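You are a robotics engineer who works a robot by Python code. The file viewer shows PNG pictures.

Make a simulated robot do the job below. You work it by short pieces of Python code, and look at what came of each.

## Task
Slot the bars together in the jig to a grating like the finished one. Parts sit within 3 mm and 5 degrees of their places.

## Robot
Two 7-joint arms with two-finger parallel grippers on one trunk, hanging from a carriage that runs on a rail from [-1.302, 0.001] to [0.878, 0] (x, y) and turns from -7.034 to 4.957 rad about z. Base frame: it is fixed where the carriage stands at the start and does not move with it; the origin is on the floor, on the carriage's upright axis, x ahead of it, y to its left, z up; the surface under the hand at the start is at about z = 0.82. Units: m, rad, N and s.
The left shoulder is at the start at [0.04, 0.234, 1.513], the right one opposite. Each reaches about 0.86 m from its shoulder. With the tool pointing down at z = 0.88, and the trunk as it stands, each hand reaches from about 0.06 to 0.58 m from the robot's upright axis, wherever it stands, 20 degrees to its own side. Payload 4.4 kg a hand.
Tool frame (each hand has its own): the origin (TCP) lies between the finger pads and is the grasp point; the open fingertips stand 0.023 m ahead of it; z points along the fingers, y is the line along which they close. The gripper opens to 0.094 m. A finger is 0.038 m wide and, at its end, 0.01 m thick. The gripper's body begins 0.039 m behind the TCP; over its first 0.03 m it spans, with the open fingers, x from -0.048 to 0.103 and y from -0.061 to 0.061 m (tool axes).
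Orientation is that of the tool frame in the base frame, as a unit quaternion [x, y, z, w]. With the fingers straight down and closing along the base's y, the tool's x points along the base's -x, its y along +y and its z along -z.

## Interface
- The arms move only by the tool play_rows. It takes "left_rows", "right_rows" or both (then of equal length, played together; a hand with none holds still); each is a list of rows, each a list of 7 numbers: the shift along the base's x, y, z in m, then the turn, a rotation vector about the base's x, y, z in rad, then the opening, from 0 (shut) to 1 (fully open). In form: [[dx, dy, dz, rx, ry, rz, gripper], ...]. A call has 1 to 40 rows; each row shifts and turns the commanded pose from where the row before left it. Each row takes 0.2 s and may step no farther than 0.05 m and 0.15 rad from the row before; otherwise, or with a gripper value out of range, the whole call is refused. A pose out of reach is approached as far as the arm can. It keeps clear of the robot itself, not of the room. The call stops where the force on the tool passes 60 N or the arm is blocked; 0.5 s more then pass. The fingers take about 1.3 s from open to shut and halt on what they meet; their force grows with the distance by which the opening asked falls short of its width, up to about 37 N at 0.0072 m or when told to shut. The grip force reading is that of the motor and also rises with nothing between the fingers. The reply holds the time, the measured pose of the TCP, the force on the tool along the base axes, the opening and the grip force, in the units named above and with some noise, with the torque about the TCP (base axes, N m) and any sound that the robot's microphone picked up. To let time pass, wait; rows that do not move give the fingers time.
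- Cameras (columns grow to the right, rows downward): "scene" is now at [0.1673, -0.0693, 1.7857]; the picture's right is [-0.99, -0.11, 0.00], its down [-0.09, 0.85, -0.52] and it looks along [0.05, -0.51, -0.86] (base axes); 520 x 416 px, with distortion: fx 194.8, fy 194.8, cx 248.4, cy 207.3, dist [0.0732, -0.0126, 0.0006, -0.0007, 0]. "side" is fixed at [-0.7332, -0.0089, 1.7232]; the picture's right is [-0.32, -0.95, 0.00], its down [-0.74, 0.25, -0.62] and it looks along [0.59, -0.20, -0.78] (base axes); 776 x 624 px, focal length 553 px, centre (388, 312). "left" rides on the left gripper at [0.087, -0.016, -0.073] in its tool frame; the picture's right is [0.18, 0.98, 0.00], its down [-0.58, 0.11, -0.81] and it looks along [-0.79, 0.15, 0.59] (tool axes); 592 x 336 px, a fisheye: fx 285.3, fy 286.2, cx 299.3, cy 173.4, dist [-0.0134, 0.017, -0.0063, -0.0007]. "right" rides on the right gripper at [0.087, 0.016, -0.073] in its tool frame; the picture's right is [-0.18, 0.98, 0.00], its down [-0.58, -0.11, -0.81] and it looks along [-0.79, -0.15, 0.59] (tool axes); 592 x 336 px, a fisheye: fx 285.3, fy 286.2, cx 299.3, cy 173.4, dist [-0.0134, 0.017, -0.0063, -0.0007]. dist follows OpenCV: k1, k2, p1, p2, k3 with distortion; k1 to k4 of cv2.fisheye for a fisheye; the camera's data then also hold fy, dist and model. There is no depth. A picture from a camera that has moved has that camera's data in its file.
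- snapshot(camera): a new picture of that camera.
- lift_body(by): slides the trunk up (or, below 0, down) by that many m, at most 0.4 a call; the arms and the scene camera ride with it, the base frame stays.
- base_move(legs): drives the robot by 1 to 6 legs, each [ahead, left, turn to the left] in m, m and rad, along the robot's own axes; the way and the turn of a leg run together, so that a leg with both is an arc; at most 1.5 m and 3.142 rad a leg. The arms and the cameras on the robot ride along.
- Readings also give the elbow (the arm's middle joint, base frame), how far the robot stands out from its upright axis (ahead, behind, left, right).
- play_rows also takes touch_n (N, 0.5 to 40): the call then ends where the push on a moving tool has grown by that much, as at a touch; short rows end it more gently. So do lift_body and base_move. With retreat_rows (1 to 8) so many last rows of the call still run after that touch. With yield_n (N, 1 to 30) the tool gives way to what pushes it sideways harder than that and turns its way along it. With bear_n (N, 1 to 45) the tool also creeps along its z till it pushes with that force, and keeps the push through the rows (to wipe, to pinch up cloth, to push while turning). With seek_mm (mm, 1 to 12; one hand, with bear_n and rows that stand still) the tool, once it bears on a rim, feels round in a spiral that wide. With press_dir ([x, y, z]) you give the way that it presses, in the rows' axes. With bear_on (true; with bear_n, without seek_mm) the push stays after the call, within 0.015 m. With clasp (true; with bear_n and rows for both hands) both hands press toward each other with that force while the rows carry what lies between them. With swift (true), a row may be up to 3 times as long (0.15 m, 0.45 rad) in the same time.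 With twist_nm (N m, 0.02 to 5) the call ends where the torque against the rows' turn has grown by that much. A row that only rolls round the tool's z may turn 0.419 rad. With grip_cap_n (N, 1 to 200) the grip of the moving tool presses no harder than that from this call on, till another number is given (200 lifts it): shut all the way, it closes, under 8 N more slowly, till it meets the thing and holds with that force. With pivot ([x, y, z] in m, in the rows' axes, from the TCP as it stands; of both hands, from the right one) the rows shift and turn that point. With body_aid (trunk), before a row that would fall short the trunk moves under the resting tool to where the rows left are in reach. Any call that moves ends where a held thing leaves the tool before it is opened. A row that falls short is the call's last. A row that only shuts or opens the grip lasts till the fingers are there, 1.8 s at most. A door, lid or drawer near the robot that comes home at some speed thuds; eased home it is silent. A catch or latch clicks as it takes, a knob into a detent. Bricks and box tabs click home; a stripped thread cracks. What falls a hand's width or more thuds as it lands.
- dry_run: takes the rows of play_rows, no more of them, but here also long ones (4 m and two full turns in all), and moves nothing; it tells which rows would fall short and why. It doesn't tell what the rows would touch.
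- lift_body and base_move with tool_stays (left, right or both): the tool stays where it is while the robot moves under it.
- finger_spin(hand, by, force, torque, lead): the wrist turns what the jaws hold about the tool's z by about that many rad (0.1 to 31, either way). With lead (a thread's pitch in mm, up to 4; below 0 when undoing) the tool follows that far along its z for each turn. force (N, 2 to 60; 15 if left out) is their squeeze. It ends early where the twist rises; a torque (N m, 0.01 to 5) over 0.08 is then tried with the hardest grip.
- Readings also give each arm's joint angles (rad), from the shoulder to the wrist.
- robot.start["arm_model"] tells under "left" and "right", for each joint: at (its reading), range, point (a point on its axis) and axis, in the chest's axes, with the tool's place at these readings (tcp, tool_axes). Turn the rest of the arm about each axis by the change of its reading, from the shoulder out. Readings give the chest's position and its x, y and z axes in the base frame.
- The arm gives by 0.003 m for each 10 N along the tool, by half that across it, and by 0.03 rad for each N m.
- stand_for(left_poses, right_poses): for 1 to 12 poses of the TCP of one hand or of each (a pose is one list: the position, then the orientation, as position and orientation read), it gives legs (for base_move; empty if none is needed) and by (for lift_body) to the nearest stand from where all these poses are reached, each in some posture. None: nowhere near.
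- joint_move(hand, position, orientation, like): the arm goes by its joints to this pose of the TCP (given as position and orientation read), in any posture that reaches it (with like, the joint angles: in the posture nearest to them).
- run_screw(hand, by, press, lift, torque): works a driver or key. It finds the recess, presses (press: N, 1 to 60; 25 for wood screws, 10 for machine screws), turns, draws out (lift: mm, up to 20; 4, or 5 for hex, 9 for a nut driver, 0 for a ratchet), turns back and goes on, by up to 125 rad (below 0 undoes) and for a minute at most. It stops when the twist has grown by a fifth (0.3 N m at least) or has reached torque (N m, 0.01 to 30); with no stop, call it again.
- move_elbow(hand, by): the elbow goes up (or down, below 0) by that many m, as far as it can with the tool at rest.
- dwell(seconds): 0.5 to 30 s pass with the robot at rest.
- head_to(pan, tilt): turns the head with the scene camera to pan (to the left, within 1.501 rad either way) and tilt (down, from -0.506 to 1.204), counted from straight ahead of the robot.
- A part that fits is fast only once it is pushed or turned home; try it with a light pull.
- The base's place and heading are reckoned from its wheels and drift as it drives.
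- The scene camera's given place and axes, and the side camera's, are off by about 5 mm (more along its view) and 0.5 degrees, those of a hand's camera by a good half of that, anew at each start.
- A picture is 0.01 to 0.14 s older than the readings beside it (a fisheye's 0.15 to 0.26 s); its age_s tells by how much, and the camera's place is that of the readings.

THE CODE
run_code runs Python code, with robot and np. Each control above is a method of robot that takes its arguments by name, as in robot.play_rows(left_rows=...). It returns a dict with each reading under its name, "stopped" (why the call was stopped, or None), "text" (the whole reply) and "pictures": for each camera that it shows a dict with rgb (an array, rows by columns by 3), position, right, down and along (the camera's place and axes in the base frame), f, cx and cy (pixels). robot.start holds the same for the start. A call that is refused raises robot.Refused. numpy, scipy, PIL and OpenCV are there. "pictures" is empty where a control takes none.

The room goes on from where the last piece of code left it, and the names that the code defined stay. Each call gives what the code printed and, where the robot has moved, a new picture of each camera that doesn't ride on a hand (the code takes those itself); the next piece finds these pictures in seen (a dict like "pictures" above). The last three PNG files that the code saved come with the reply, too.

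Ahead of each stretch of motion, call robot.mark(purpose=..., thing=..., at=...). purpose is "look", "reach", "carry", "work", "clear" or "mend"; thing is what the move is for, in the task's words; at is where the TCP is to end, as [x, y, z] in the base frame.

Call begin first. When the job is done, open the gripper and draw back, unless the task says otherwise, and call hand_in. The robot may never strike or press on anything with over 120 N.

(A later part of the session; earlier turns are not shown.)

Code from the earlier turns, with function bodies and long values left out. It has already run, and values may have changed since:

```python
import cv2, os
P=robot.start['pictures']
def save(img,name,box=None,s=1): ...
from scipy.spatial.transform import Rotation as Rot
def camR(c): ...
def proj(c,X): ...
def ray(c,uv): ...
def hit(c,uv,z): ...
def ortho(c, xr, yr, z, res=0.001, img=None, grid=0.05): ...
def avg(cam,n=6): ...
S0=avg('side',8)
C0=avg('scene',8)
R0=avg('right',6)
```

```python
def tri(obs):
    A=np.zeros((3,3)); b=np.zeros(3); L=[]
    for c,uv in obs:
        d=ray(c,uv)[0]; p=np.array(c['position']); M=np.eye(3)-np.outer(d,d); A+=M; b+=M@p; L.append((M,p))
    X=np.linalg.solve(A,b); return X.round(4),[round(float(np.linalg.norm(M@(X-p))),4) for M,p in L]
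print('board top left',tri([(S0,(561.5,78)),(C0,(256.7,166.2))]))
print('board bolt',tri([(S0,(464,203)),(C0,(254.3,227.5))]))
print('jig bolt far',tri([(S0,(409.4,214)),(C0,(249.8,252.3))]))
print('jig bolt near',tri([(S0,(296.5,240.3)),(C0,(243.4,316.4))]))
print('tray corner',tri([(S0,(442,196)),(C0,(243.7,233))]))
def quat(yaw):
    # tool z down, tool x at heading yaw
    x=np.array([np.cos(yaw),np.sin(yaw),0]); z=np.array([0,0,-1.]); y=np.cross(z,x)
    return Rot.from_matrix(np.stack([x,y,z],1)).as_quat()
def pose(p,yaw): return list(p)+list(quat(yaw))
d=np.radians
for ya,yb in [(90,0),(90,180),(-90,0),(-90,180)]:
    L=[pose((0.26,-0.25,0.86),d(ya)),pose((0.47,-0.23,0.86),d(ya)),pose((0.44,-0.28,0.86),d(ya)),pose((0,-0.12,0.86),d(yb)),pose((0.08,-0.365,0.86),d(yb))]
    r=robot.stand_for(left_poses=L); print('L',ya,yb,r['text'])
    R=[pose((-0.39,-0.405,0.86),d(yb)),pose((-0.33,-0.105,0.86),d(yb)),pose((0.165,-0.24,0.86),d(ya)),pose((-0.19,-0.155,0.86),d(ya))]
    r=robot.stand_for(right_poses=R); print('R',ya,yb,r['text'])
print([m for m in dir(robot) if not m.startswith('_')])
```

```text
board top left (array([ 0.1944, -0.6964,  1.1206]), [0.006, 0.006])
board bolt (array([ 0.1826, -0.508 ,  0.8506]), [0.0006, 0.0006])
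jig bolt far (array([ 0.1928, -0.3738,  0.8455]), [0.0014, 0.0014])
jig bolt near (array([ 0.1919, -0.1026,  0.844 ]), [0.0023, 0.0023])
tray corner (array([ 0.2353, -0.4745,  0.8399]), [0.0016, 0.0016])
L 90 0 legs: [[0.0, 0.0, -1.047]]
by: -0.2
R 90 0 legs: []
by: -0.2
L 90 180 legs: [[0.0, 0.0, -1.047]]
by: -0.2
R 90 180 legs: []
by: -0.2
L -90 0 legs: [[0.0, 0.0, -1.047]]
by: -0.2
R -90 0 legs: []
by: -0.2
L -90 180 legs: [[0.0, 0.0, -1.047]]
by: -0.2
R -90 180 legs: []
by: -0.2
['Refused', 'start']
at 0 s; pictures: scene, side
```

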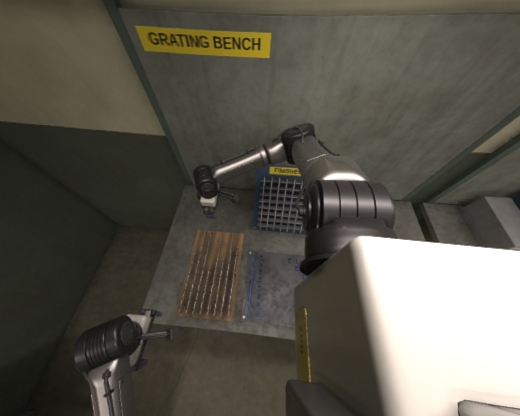

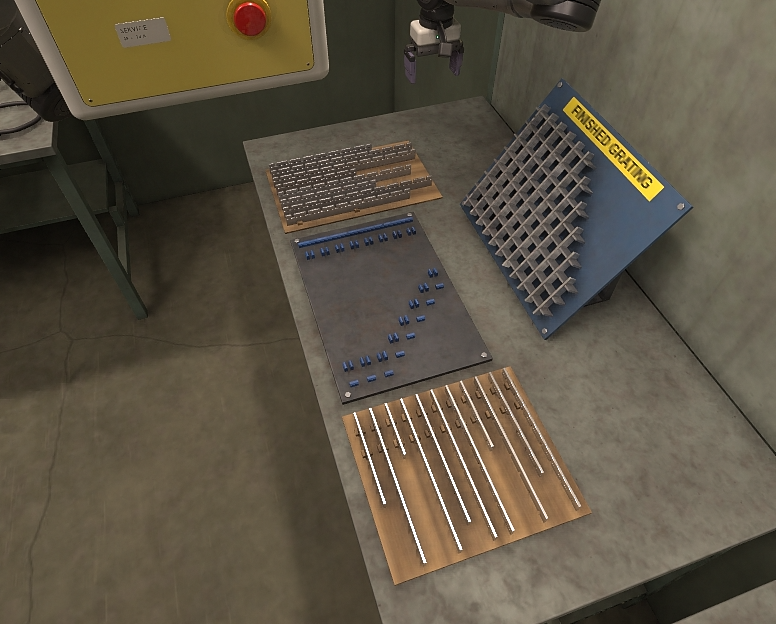

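```python
from scipy.optimize import least_squares
AM=robot.start['arm_model']
def fk(hand,q,chest=(0,0,1.5139),head=0.0):
    m=AM[hand]; Rm=np.eye(3); t=np.zeros(3); pts=[]
    for i in range(7):
        a=np.array(m['axis'][i]); a=a/np.linalg.norm(a); p=np.array(m['point'][i])
        pts.append(Rm@p+t)
        Ri=Rot.from_rotvec(a*(q[i]-m['at'][i])).as_matrix()
        t=Rm@(p-Ri@p)+t; Rm=Rm@Ri
    Rb=Rot.from_euler('z',head).as_matrix(); c=np.array(chest)
    return Rb@(Rm@np.array(m['tcp'])+t)+c, Rb@Rm@np.array(m['tool_axes']).T, np.array(pts)@Rb.T+c
def ik(hand,p,yaw,q0,chest,head):
    Rt=Rot.from_quat(quat(yaw)); rg=np.array(AM[hand]['range']); mid=rg.mean(1); hw=(rg[:,1]-rg[:,0])/2
    def f(q):
        P_,R_,_=fk(hand,q,chest,head)
        return np.r_[(P_-p)*100,(Rot.from_matrix(R_)*Rt.inv()).as_rotvec()*30,0.05*((q-mid)/hw)**3,0.01*(q-q0)]
    s=least_squares(f,np.clip(q0,rg[:,0]+1e-3,rg[:,1]-1e-3),bounds=(rg[:,0],rg[:,1]))
    return s.x,np.abs(s.fun[:6]).max()
for dz in [0,-0.1,-0.15,-0.2]:
    ch=(0,0,1.5139+dz); print('dz',dz)
    q=np.array(AM['left']['at'])
    for p,y in [((0.26,-0.25,0.87),90),((0.47,-0.23,0.87),90),((0.44,-0.28,0.87),90),((0.2,-0.25,0.92),45),((-0.01,-0.12,0.87),0),((0.08,-0.365,0.87),0)]:
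        q,e=ik('left',np.array(p),d(y),q,ch,-np.pi/2); print(' L',p,y,q.round(2),round(e,3),fk('left',q,ch,-np.pi/2)[2][3].round(2))
    q=np.array(AM['right']['at'])
    for p,y in [((-0.39,-0.405,0.87),180),((-0.33,-0.105,0.87),180),((-0.19,-0.155,0.87),90),((0.165,-0.24,0.87),90)]:
        q,e=ik('right',np.array(p),d(y),q,ch,-np.pi/2); print(' R',p,y,q.round(2),round(e,3),fk('right',q,ch,-np.pi/2)[2][3].round(2))
```

```text
dz 0
 L (0.26, -0.25, 0.87) 90 [ 0.12  0.75 -1.14  1.63  0.48 -1.02  0.97] 0.0 [ 0.47 -0.09  1.22]
 L (0.47, -0.23, 0.87) 90 [ 0.06  1.05 -1.09  1.44  0.86 -0.64  0.56] 0.0 [ 0.55 -0.07  1.3 ]
 L (0.44, -0.28, 0.87) 90 [ 0.13  0.96 -1.04  1.4   0.86 -0.76  0.53] 0.0 [ 0.53 -0.09  1.28]
 L (0.2, -0.25, 0.92) 45 [ 0.24  0.73 -1.28  1.82  0.46 -1.2   0.37] 0.0 [ 0.46 -0.12  1.23]
 L (-0.01, -0.12, 0.87) 0 [ 0.07  0.24 -1.44  1.54  0.1  -1.32 -0.16] 0.0 [ 0.29 -0.07  1.14]
 L (0.08, -0.365, 0.87) 0 [ 0.44  0.31 -1.3   1.27  0.55 -1.16 -0.54] 0.0 [ 0.32 -0.2   1.19]
 R (-0.39, -0.405, 0.87) 180 [ 0.35  0.71 -0.97  1.14  0.88 -0.95 -1.2 ] 0.0 [-0.46 -0.16  1.24]
 R (-0.33, -0.105, 0.87) 180 [-0.17  0.96 -1.16  1.76  0.24 -0.81 -0.4 ] 0.0 [-0.53 -0.01  1.28]
 R (-0.19, -0.155, 0.87) 90 [-0.15  0.62 -1.02  1.75  0.19 -1.14  1.04] 0.0 [-0.43 -0.01  1.2 ]
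 R (0.165, -0.24, 0.87) 90 [ 0.32 -0.24 -1.42  0.91  0.3  -1.2   1.31] 0.0 [-0.12 -0.16  1.18]
dz -0.1
 L (0.26, -0.25, 0.87) 90 [ 0.23  0.93 -1.21  1.99  0.54 -1.2   1.11] 0.0 [ 0.52 -0.11  1.17]
 L (0.47, -0.23, 0.87) 90 [ 0.1   1.3  -1.13  1.79  0.85 -0.73  0.74] 0.0 [ 0.59 -0.07  1.29]
 L (0.44, -0.28, 0.87) 90 [ 0.17  1.2  -1.07  1.76  0.88 -0.87  0.69] 0.0 [ 0.57 -0.08  1.26]
 L (0.2, -0.25, 0.92) 45 [ 0.44  0.87 -1.42  2.14  0.57 -1.36  0.54] 0.0 [ 0.5  -0.16  1.18]
 L (-0.01, -0.12, 0.87) 0 [ 0.28  0.3  -1.65  1.9   0.25 -1.58  0.08] 0.0 [ 0.32 -0.14  1.06]
 L (0.08, -0.365, 0.87) 0 [ 0.65  0.45 -1.5   1.64  0.71 -1.32 -0.3 ] 0.0 [ 0.37 -0.25  1.14]
 R (-0.39, -0.405, 0.87) 180 [ 0.4   0.93 -1.01  1.52  0.93 -1.11 -1.02] 0.0 [-0.52 -0.15  1.19]
 R (-0.33, -0.105, 0.87) 180 [-0.11  1.18 -1.23  2.12  0.24 -0.96 -0.27] 0.0 [-0.57 -0.03  1.24]
 R (-0.19, -0.155, 0.87) 90 [-0.05  0.79 -1.15  2.11  0.25 -1.36  1.22] 0.0 [-0.48 -0.04  1.13]
 R (0.165, -0.24, 0.87) 90 [ 0.45 -0.13 -1.53  1.34  0.45 -1.5   1.49] 0.0 [-0.16 -0.2   1.08]
dz -0.15
 L (0.26, -0.25, 0.87) 90 [ 0.31  1.   -1.26  2.14  0.6  -1.28  1.18] 0.0 [ 0.53 -0.12  1.15]
 L (0.47, -0.23, 0.87) 90 [ 0.14  1.42 -1.14  1.94  0.88 -0.76  0.78] 0.0 [ 0.6  -0.06  1.28]
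 L (0.44, -0.28, 0.87) 90 [ 0.21  1.3  -1.07  1.91  0.92 -0.92  0.74] 0.0 [ 0.59 -0.08  1.24]
 L (0.2, -0.25, 0.92) 45 [ 0.57  0.91 -1.49  2.28  0.64 -1.43  0.62] 0.0 [ 0.51 -0.18  1.15]
 L (-0.01, -0.12, 0.87) 0 [ 0.5   0.27 -1.84  2.05  0.42 -1.64  0.32] 0.0 [ 0.3  -0.21  1.04]
 L (0.08, -0.365, 0.87) 0 [ 0.8   0.49 -1.61  1.78  0.81 -1.35 -0.18] 0.0 [ 0.38 -0.29  1.12]
 R (-0.39, -0.405, 0.87) 180 [ 0.45  1.02 -1.04  1.67  0.98 -1.18 -0.95] 0.0 [-0.54 -0.15  1.17]
 R (-0.33, -0.105, 0.87) 180 [-0.08  1.28 -1.26  2.28  0.26 -1.03 -0.23] 0.0 [-0.58 -0.04  1.23]
 R (-0.19, -0.155, 0.87) 90 [ 0.05  0.85 -1.23  2.27  0.3  -1.46  1.31] 0.0 [-0.5  -0.06  1.1 ]
 R (0.165, -0.24, 0.87) 90 [ 0.59 -0.11 -1.63  1.5   0.6  -1.57  1.64] 0.0 [-0.16 -0.24  1.06]
dz -0.2
 L (0.26, -0.25, 0.87) 90 [ 0.42  1.07 -1.31  2.28  0.66 -1.34  1.24] 0.0 [ 0.55 -0.13  1.13]
 L (0.47, -0.23, 0.87) 90 [ 0.19  1.54 -1.16  2.07  0.93 -0.79  0.8 ] 0.0 [ 0.61 -0.06  1.28]
 L (0.44, -0.28, 0.87) 90 [ 0.24  1.41 -1.06  2.03  0.97 -0.96  0.76] 0.0 [ 0.6  -0.08  1.23]
 L (0.2, -0.25, 0.92) 45 [ 0.73  0.95 -1.57  2.4   0.74 -1.49  0.71] 0.0 [ 0.52 -0.2   1.13]
 L (-0.01, -0.12, 0.87) 0 [ 0.74  0.18 -2.    2.18  0.59 -1.66  0.57] 0.0 [ 0.27 -0.28  1.03]
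 L (0.08, -0.365, 0.87) 0 [ 0.96  0.52 -1.69  1.91  0.91 -1.37 -0.08] 0.0 [ 0.39 -0.32  1.11]
 R (-0.39, -0.405, 0.87) 180 [ 0.52  1.1  -1.06  1.8   1.04 -1.24 -0.9 ] 0.0 [-0.56 -0.15  1.15]
 R (-0.33, -0.105, 0.87) 180 [-0.05  1.38 -1.27  2.43  0.28 -1.08 -0.19] 0.0 [-0.6  -0.04  1.21]
 R (-0.19, -0.155, 0.87) 90 [ 0.19  0.9  -1.34  2.42  0.36 -1.56  1.42] 0.0 [-0.51 -0.09  1.06]
 R (0.165, -0.24, 0.87) 90 [ 0.76 -0.12 -1.71  1.62  0.77 -1.6   1.79] 0.0 [-0.16 -0.29  1.04]
at 0 s; pictures: none, as the robot has not moved
```

```python
last=robot.start
LOG=[]
def note(r):
    global last
    last=r; LOG.append({k:v for k,v in r.items() if k!='pictures'}); return r
def cur(hand,r=None):
    r=r or last
    return np.array(r[hand+'_position'],float), Rot.from_quat(r[hand+'_orientation'])
def yawof(R): m=R.as_matrix(); return np.arctan2(m[1,0],m[0,0])
def tilt(R):
    return (R*Rot.from_quat(quat(yawof(R))).inv()).as_rotvec()
def show(hand,r=None):
    r=r or last; p,R=cur(hand,r)
    print(hand,'t %.1f'%r['t'],p.round(4),'yaw %.2f'%np.degrees(yawof(R)),'tilt',np.degrees(tilt(R)[:2]).round(2),'F',r[hand+'_force'],'M',r[hand+'_moment'],'open',r[hand+'_opening'],'grip',r[hand+'_finger_force'],'stop',r['stopped'])
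def path_rows(p0,R0_,wps,grip,vmax=0.045,wmax=0.14,blend=0.03,ease=2.5):
    """wps: list of (position, Rotation). Corners are rounded, speed eased in and out."""
    K=[(np.array(p0,float),R0_)]+[(np.array(p,float),R) for p,R in wps]
    V=[np.r_[K[0][0],0,0,0]]
    for (pa,Ra),(pb,Rb) in zip(K[:-1],K[1:]): V.append(np.r_[pb,V[-1][3:]+(Rb*Ra.inv()).as_rotvec()])
    V=np.array(V)
    cost=lambda dv: max(np.linalg.norm(dv[:3])/vmax,np.linalg.norm(dv[3:])/wmax)
    pts=[V[0]]
    for i in range(1,len(V)-1):
        a,b,c=V[i-1],V[i],V[i+1]
        fa=min(0.5,blend/max(np.linalg.norm((b-a)[:3]),1e-6)); fc=min(0.5,blend/max(np.linalg.norm((c-b)[:3]),1e-6))
        A=b+(a-b)*fa; C=b+(c-b)*fc
        for t in np.linspace(0,1,9): pts.append((1-t)**2*A+2*t*(1-t)*b+t*t*C)
    pts.append(V[-1]); pts=np.array(pts)
    s=np.r_[0,np.cumsum([cost(b-a)+1e-9 for a,b in zip(pts[:-1],pts[1:])])]
    n=1
    while True:
        w=np.minimum(1,np.minimum(np.arange(n)+0.8,np.arange(n)[::-1]+0.8)/ease)
        if w.sum()>=s[-1]: break
        n+=1
    ss=np.r_[0,np.cumsum(w)]/w.sum()*s[-1]
    Q=np.stack([np.interp(ss,s,pts[:,k]) for k in range(6)],1)
    D=np.diff(Q,axis=0)
    # make the product of the small turns end exactly on the last orientation
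    Rr=R0_
    for dv in D: Rr=Rot.from_rotvec(dv[3:])*Rr
    e=(K[-1][1]*Rr.inv()).as_rotvec(); m=min(3,n); D[-m:,3:]+=e/m
    g=np.full(n,grip) if np.isscalar(grip) else np.interp(np.arange(1,n+1)/n,np.linspace(0,1,len(grip)),grip)
    return [list(map(float,np.r_[dv,gg])) for dv,gg in zip(D,g)]
def Ry(deg): return Rot.from_quat(quat(np.radians(deg)))
def play(hand,rows,**kw):
    r=note(robot.play_rows(**{hand+'_rows':rows},**kw)); show(hand); return r
p,R=cur('right')
robot.mark(purpose='reach',thing='bars (draw the hand in to turn to the bench)',at=[0.25,-0.37,1.10])
rows=path_rows(p,R,[((0.25,-0.37,1.10),Ry(180))],0.2)
print(len(rows))
r=play('right',rows); print(r['text']); print(r['pictures'].keys())
R1=avg('right',5)
save(R1['rgb'],'a.png',None,2.5)
```

```text
6
right t 1.9 [ 0.2494 -0.3687  1.1   ] yaw -179.77 tilt [-0.23 -0.23] F [0.7, -0.2, 0.3] M [-0.01, -0.01, 0.02] open 0.0184 grip 0.0 stop None
t: 1.9
left_position: [0.4475, -0.0244, 1.1375]
left_orientation: [0.0, 1.0, 0.0, 0.0]
left_force: [-0.2, -0.5, 0.1]
left_moment: [0.0, 0.0, 0.0]
left_opening: 0.0939
left_finger_force: 0.0
left_joint angles: [0.681, 0.122, -1.037, 1.623, 0.661, -1.854, 1.108]
left_elbow: [0.2884, 0.2526, 1.2286]
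right_position: [0.2494, -0.3687, 1.1]
right_orientation: [-0.002, 1.0, -0.002, 0.002]
right_force: [0.7, -0.2, 0.3]
right_moment: [-0.01, -0.01, 0.02]
right_opening: 0.0184
right_finger_force: 0.0
right_joint angles: [-0.342, 1.182, -0.353, 2.276, 0.803, -1.332, 0.803]
right_elbow: [0.0169, -0.5786, 1.3584]
right joints allow a turn about the tool's z of: [3.316, -4.014]
trunk travel left (down, up): [-0.65, 0.12]
robot x, y, heading: [0.003, 0.0001, -0.001]
stands out: [0.5, 0.094, 0.324, 0.659]
chest position: [0.0005, 0.0, 1.5139]
chest axes: [[1.0, 0.0, 0.0], [0.0, 1.0, 0.0], [0.0, 0.0, 1.0]]
head pan, tilt: [-1.466, 1.03]
dict_keys([])
at 2 s; pictures: scene, side, a.png
```

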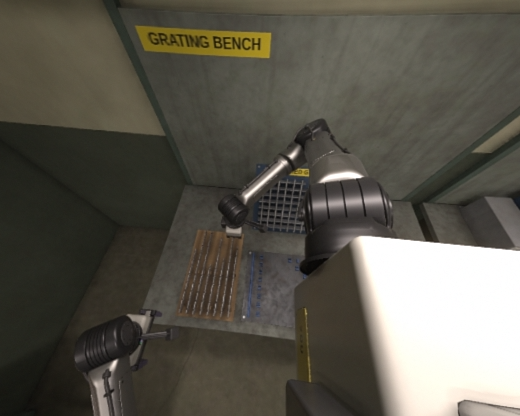

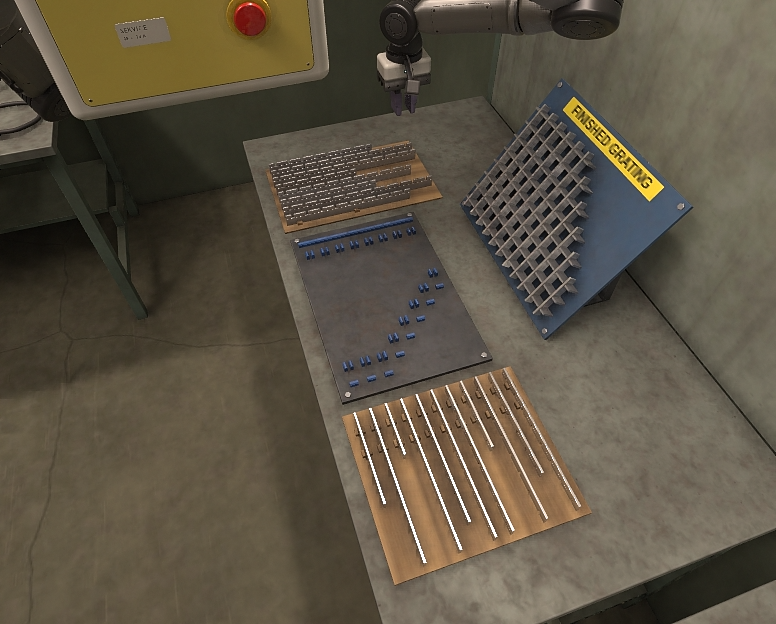

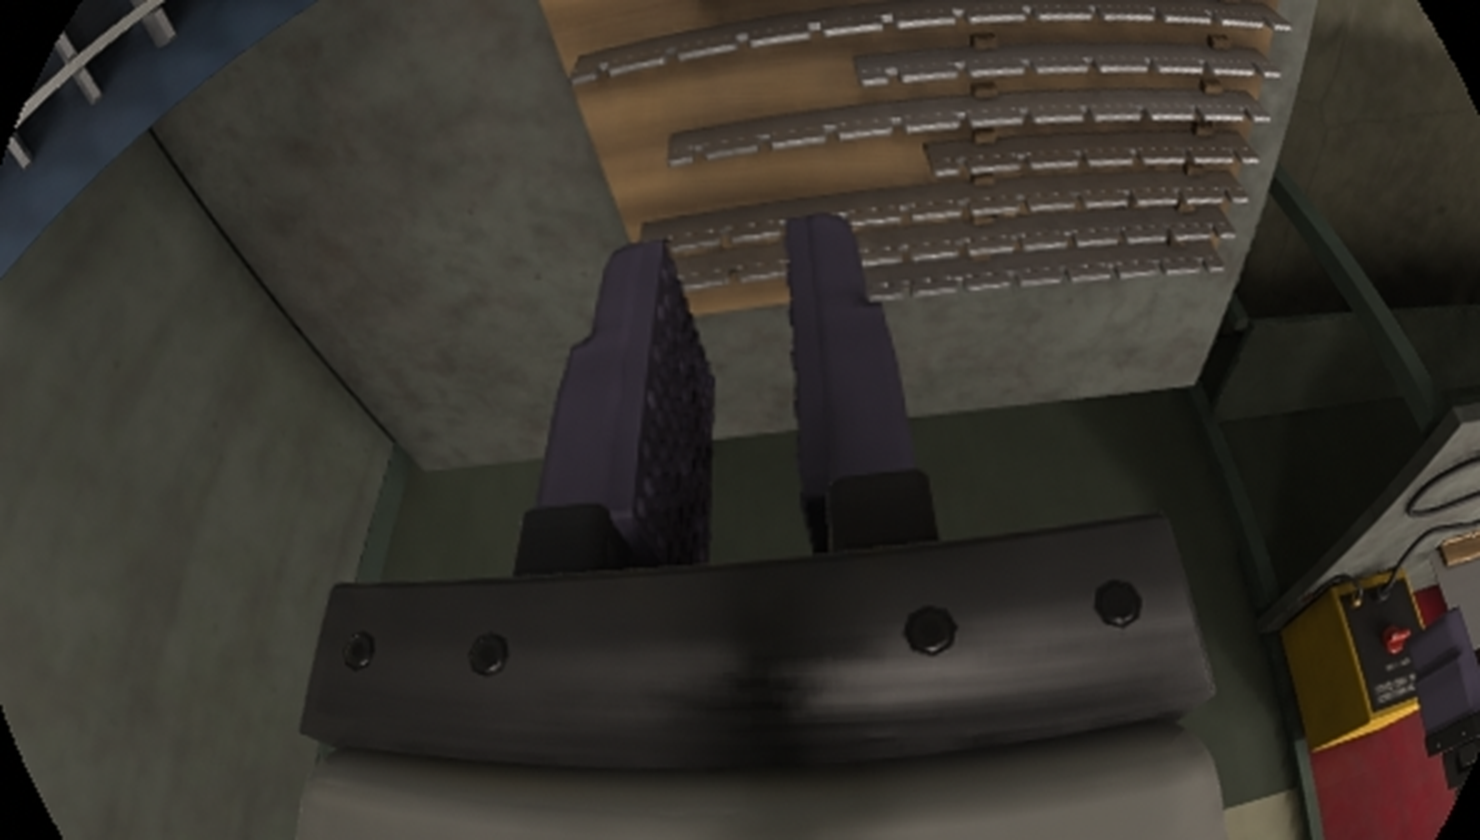

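```python
robot.mark(purpose='reach',thing='bars and jig (face the bench)',at=[-0.024,-0.447,1.137])
r=note(robot.base_move(legs=[[0,0,-np.pi/2+0.001]])); print(r['text'])
robot.mark(purpose='look',thing='jig and bars',at=list(r['left_position']))
r=note(robot.head_to(pan=0.0,tilt=1.2)); show('left'); show('right')
L1=avg('left',5); R2=avg('right',5)
save(L1['rgb'],'a.png',None,2.5); save(R2['rgb'],'b.png',None,2.5)
```

```text
t: 5.9
left_position: [-0.0203, -0.4477, 1.137]
left_orientation: [0.705, 0.709, 0.0, 0.001]
left_force: [-0.5, 0.2, -0.2]
left_moment: [-0.01, -0.01, -0.01]
left_opening: 0.0939
left_finger_force: 0.0
left_joint angles: [0.681, 0.122, -1.037, 1.623, 0.661, -1.854, 1.108]
left_elbow: [0.2554, -0.2878, 1.2312]
right_position: [-0.368, -0.2514, 1.099]
right_orientation: [0.704, 0.71, -0.002, 0.0]
right_force: [0.2, 0.7, -0.2]
right_moment: [-0.02, 0.0, -0.02]
right_opening: 0.0184
right_finger_force: 0.0
right_joint angles: [-0.342, 1.183, -0.351, 2.276, 0.805, -1.332, 0.803]
right_elbow: [-0.5776, -0.0208, 1.3599]
trunk travel left (down, up): [-0.65, 0.12]
robot x, y, heading: [-0.0037, -0.0028, -1.56]
stands out: [0.5, 0.094, 0.324, 0.66]
chest position: [0.0004, 0.0, 1.5139]
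chest axes: [[0.0075, -1.0, -0.0001], [1.0, 0.0075, -0.0002], [0.0002, -0.0001, 1.0]]
head pan, tilt: [-1.466, 1.03]
left t 7.9 [-0.0206 -0.4479  1.1369] yaw 90.49 tilt [-0.08 -0.08] F [-0.2, -0.2, 0.5] M [0.03, -0.03, -0.02] open 0.0939 grip 0.1 stop None
right t 7.9 [-0.3676 -0.2519  1.099 ] yaw 90.57 tilt [-0.16  0.16] F [0.2, 0.0, 0.6] M [-0.01, 0.01, -0.01] open 0.0184 grip 0.2 stop None
at 8 s; pictures: scene, side, a.png, b.png
```

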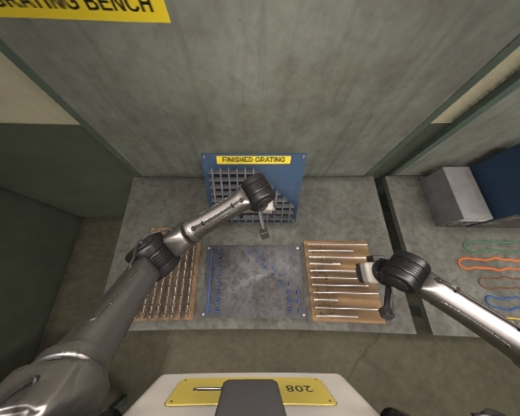

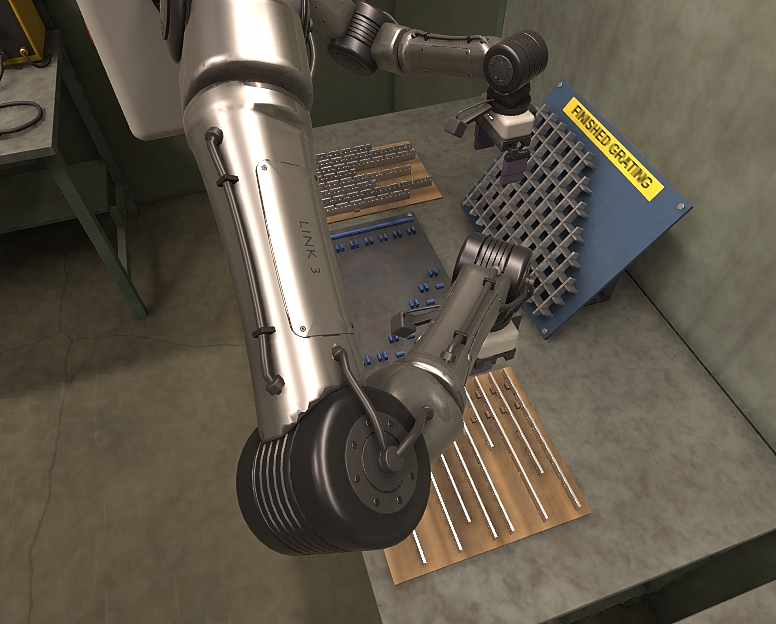

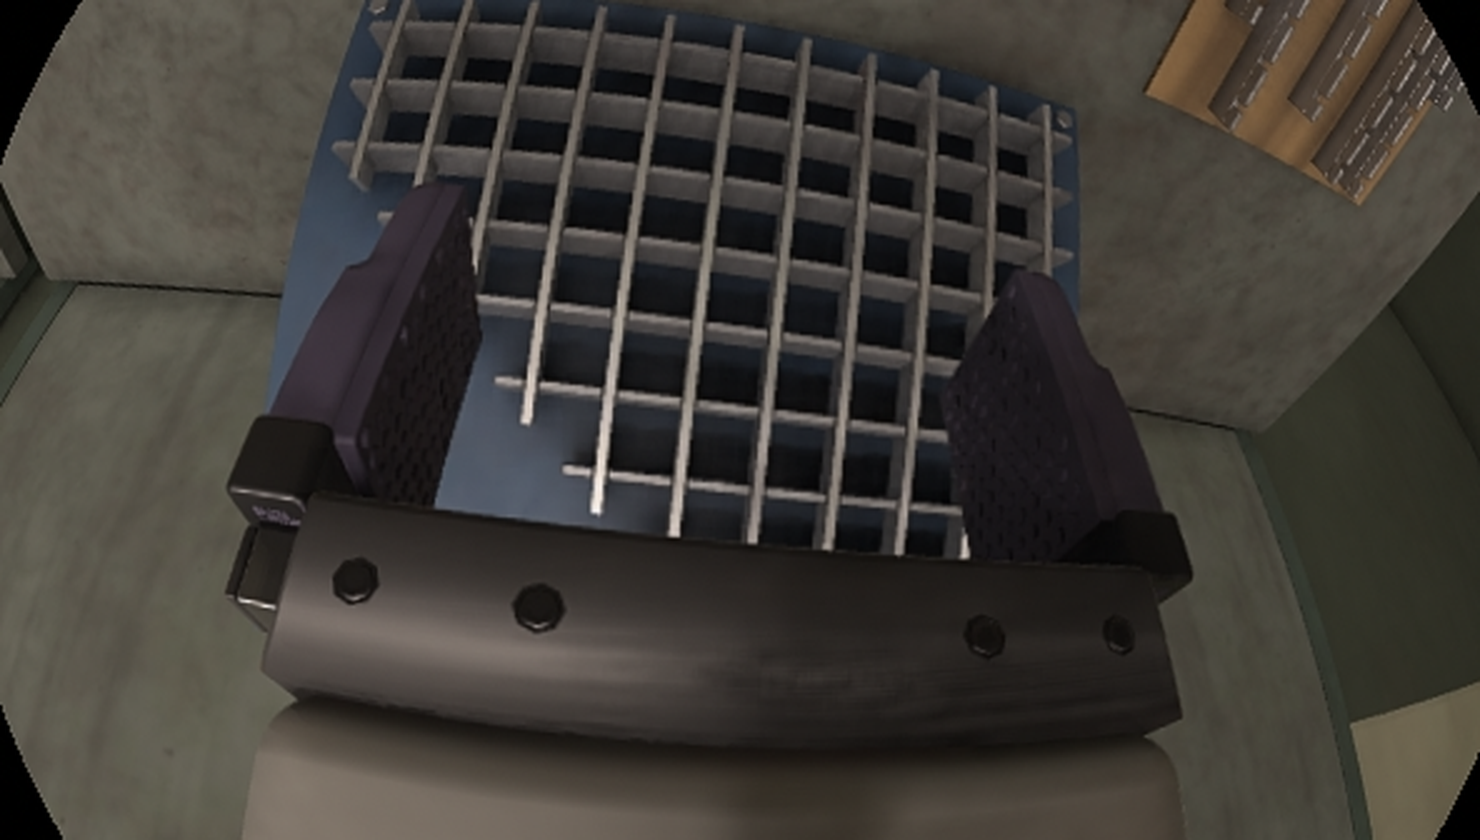

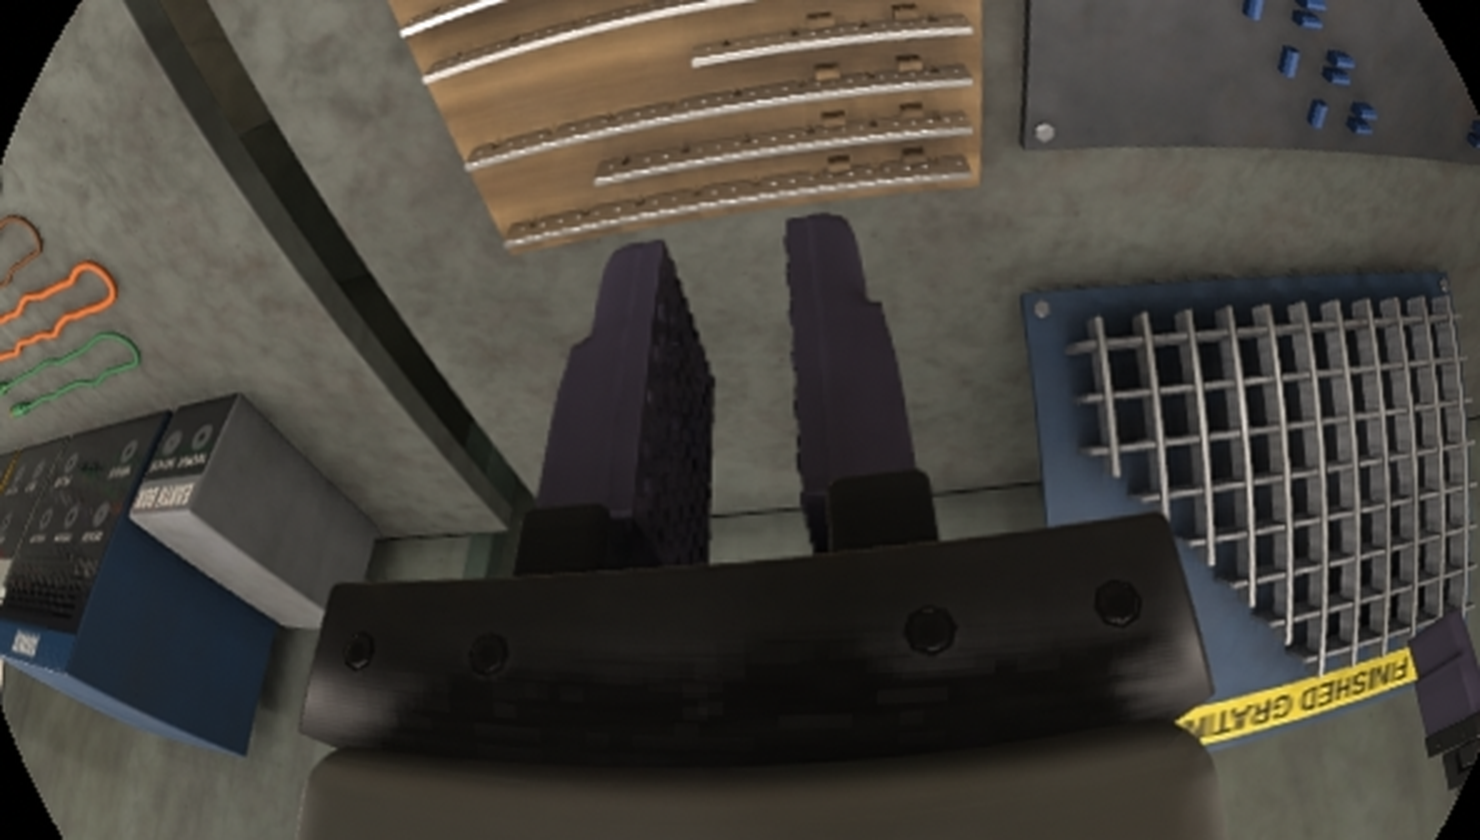

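```python
p,R=cur('left')
tgt=(0.262,-0.235,0.99)
robot.mark(purpose='reach',thing='9-slot lower bar',at=[0.262,-0.245,0.87])
rows=path_rows(p,R,[(tgt,Ry(90))],0.2)
print(len(rows), robot.dry_run(left_rows=rows)['text'])
r=play('left',rows); print(r['text'])
L2=avg('left',5)
save(L2['rgb'],'a.png',None,2.5)
save(ortho(L2,(0.05,0.55),(-0.52,-0.2),0.865,0.0004),'b.png')
print({k:v for k,v in L2.items() if k!='rgb'})
```

```text
11 every row is in reach
left t 10.5 [ 0.2617 -0.2367  0.9904] yaw 89.92 tilt [0.24 0.24] F [-0.1, 0.0, 0.5] M [-0.01, 0.03, -0.01] open 0.0185 grip 0.0 stop None
t: 10.5
left_position: [0.2617, -0.2367, 0.9904]
left_orientation: [0.708, 0.707, 0.0, -0.003]
left_force: [-0.1, 0.0, 0.5]
left_moment: [-0.01, 0.03, -0.01]
left_opening: 0.0185
left_finger_force: 0.0
left_joint angles: [0.075, 0.93, -1.03, 2.073, 0.522, -1.288, 1.045]
left_elbow: [0.5203, -0.0695, 1.27]
right_position: [-0.3679, -0.2541, 1.0996]
right_orientation: [0.704, 0.711, -0.002, 0.0]
right_force: [-0.7, -0.2, 0.8]
right_moment: [0.01, 0.01, -0.03]
right_opening: 0.0184
right_finger_force: 0.1
right_joint angles: [-0.342, 1.183, -0.351, 2.278, 0.806, -1.332, 0.803]
right_elbow: [-0.5797, -0.0206, 1.3612]
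left joints allow a turn about the tool's z of: [4.887, -3.142]
trunk travel left (down, up): [-0.65, 0.12]
robot x, y, heading: [-0.0037, -0.0028, -1.558]
stands out: [0.304, 0.094, 0.597, 0.66]
chest position: [0.0003, -0.0007, 1.512]
chest axes: [[0.0084, -1.0, 0.0001], [1.0, 0.0084, 0.0], [0.0, 0.0001, 1.0]]
head pan, tilt: [0.0, 1.199]
{'position': array([ 0.246 , -0.1484,  1.0636]), 'right': array([ 0.9833,  0.1822, -0.0015]), 'down': array([ 0.1096, -0.585 ,  0.8035]), 'along': array([ 0.1455, -0.7903, -0.5952]), 'f': 285.3, 'cx': 299.3, 'cy': 173.4, 'fy': 286.2, 'dist': array([-0.0134,  0.017 , -0.0063, -0.0007]), 'model': 'fisheye', 'age_s': 0.175}
at 10 s; pictures: scene, side, a.png, b.png
```

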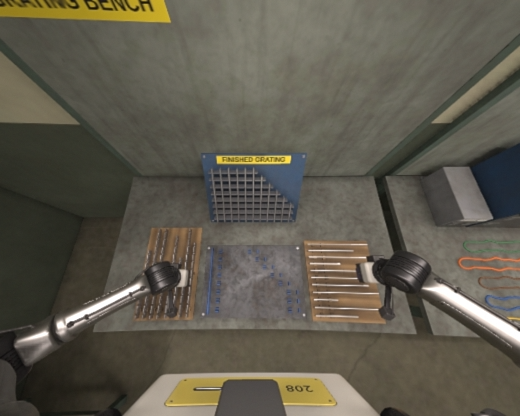

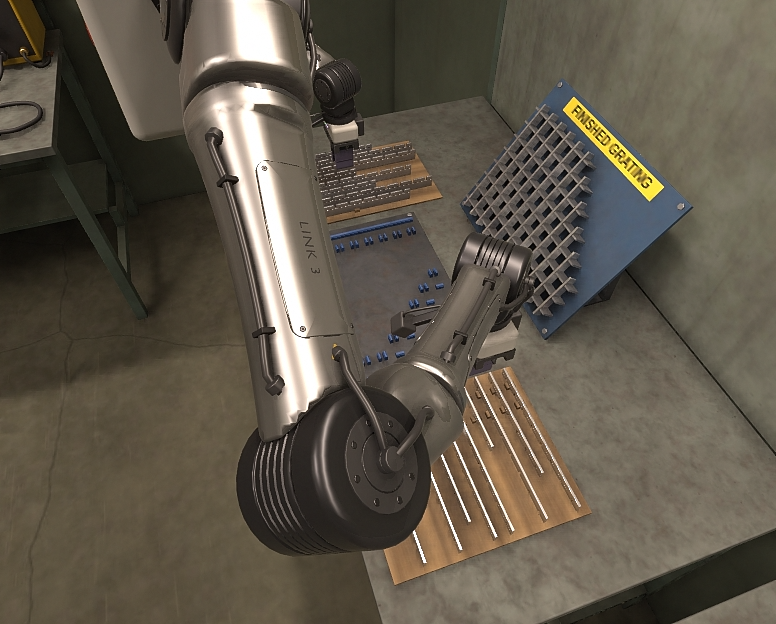

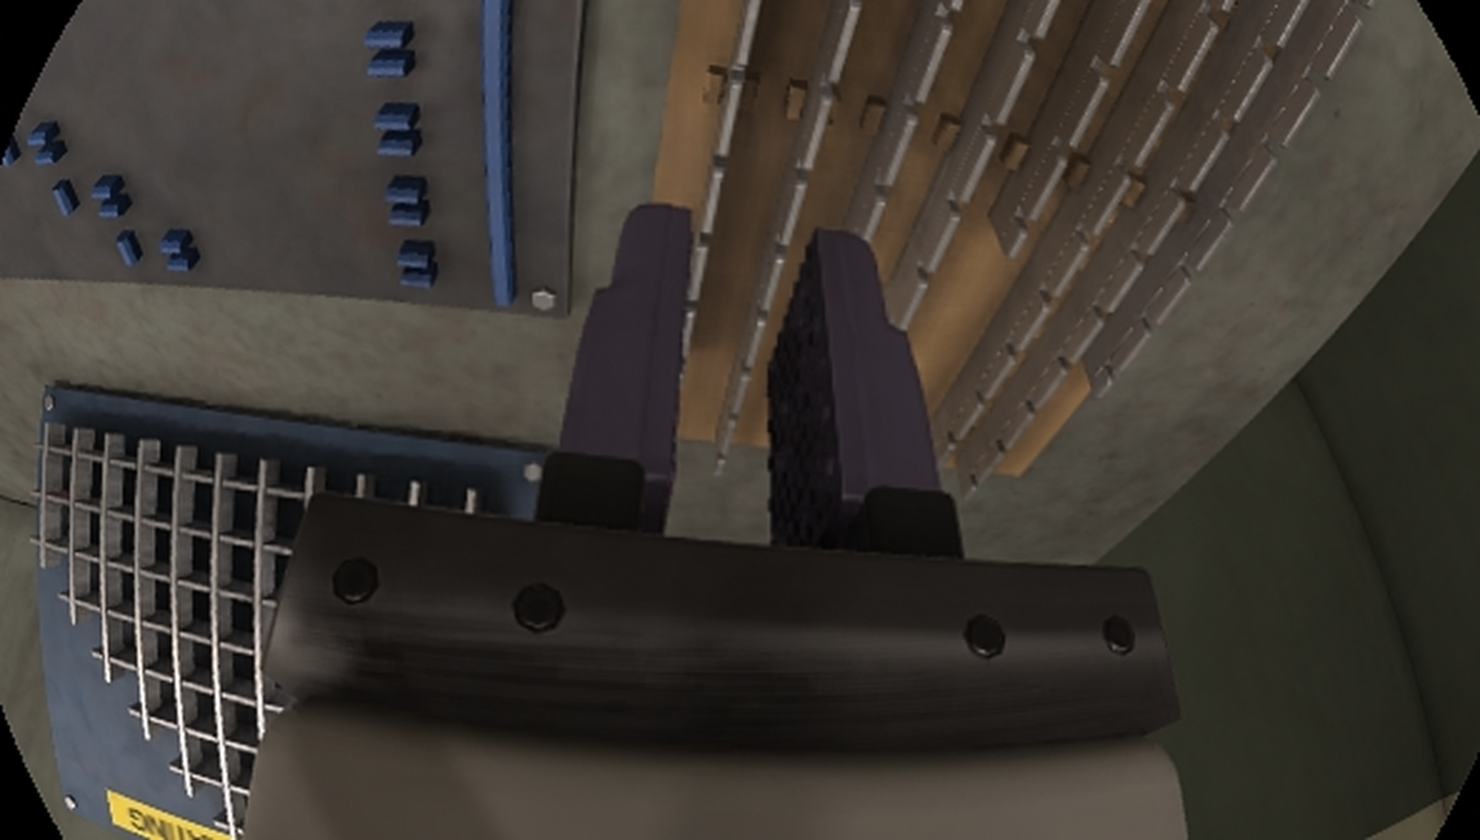

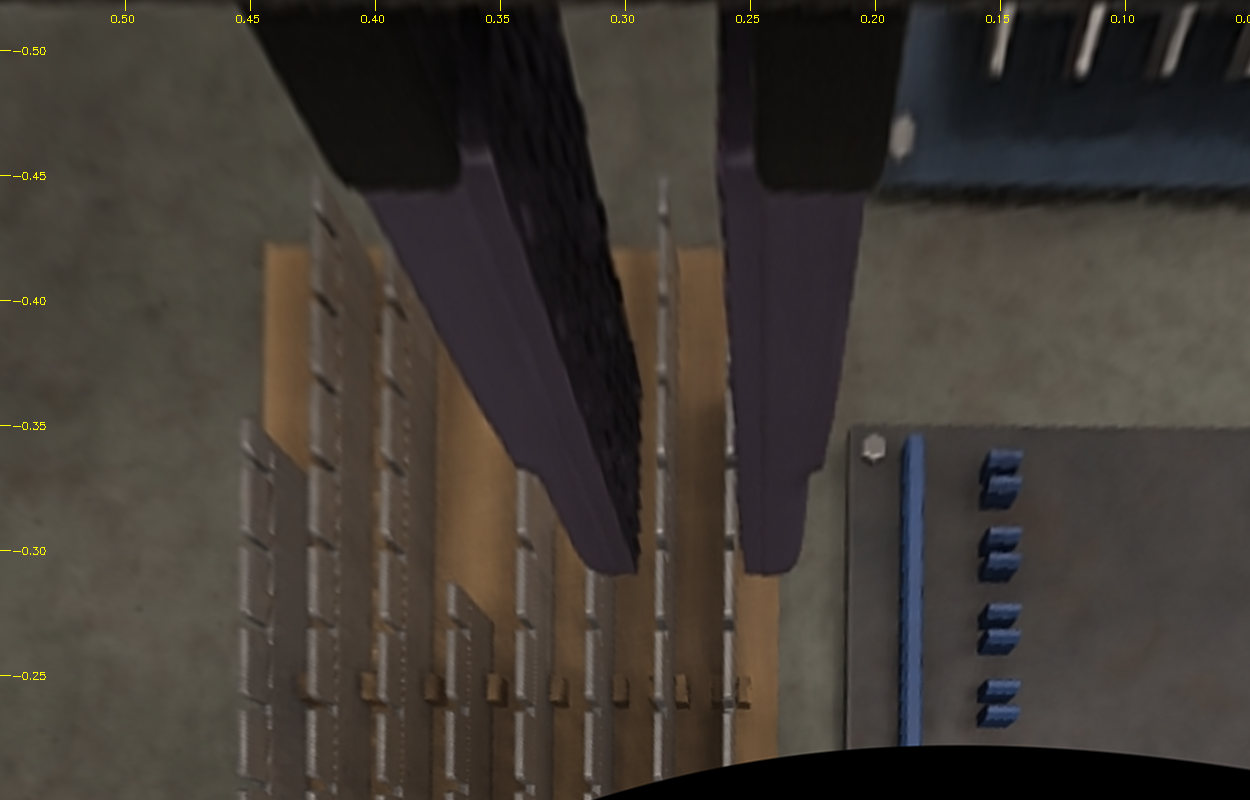

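```python
L2=avg('left',12)
def bright(img,g=1.6): return np.clip(255*(img/255.)**0.8*g,0,255).astype(np.uint8)
save(bright(L2['rgb']),'a.png',(130,0,250,130),9)
save(bright(L2['rgb']),'b.png',(380,0,540,170),7)
save(bright(L2['rgb']),'c.png',(260,0,390,130),8)
```

```text
at 10 s; pictures: a.png, b.png, c.png
```

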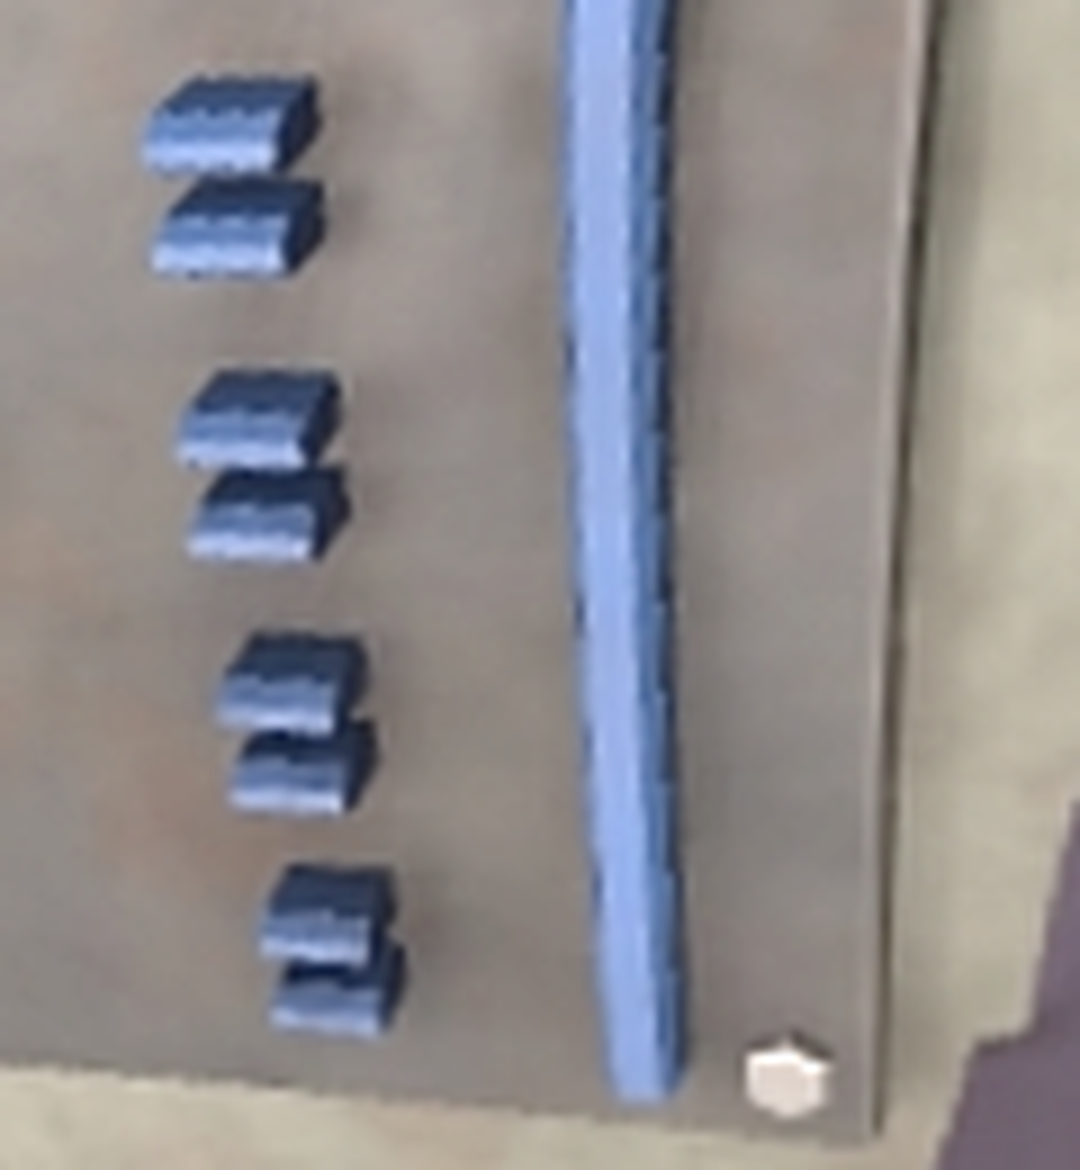

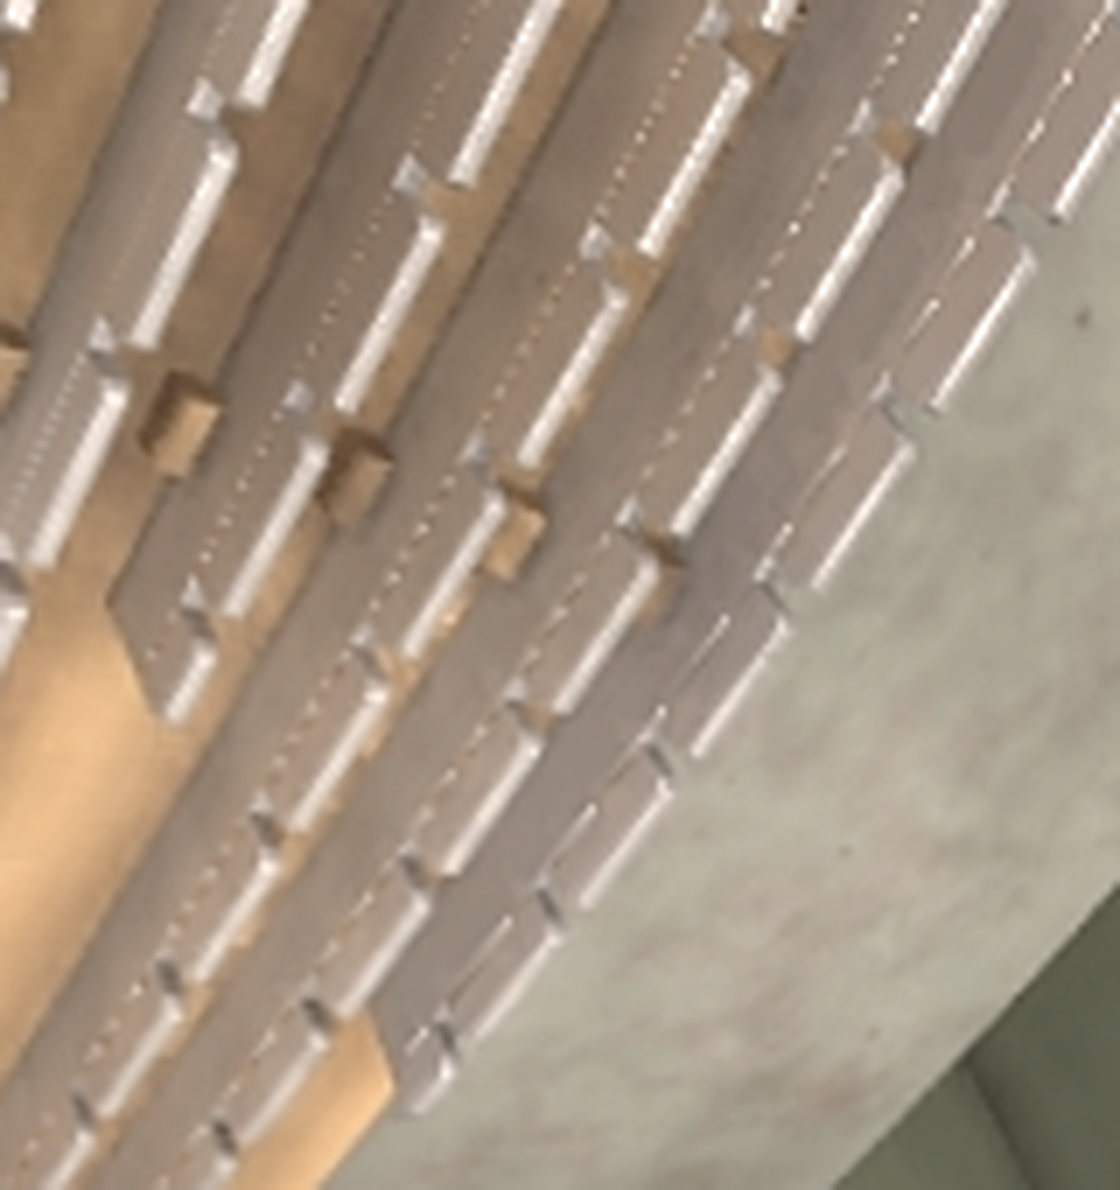

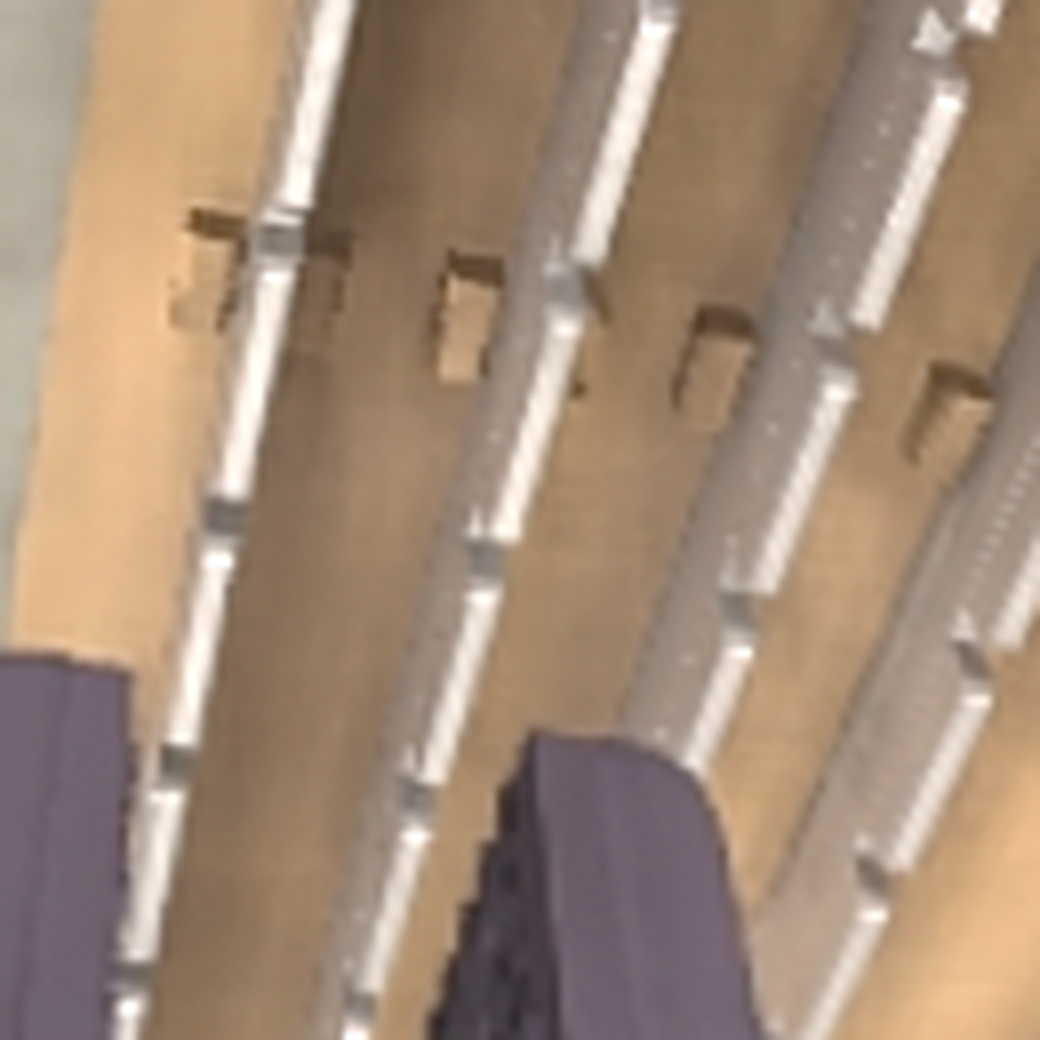

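```python
import time; print(os.cpu_count())
from scipy.ndimage import map_coordinates, gaussian_filter1d, gaussian_filter
def gray(c):
    if 'g' not in c: c['g']=c['rgb'].astype(float).mean(2)
    return c['g']
def samp(c,X,ch=None):
    uv=proj(c,X); g=gray(c) if ch is None else ch
    return map_coordinates(g,[uv[...,1],uv[...,0]],order=3,mode='constant',cval=np.nan,prefilter=True)
save(bright(ortho(L2,(0.23,0.50),(-0.50,-0.22),0.85,0.00025,grid=0.01)),'a.png')
save(bright(ortho(R2,(-0.58,-0.22),(-0.45,-0.27),0.85,0.00025,grid=0.01)),'b.png')
save(bright(ortho(L2,(-0.1,0.22),(-0.41,-0.22),0.835,0.00025,grid=0.01)),'c.png')
```

```text
2
at 10 s; pictures: a.png, b.png, c.png
```

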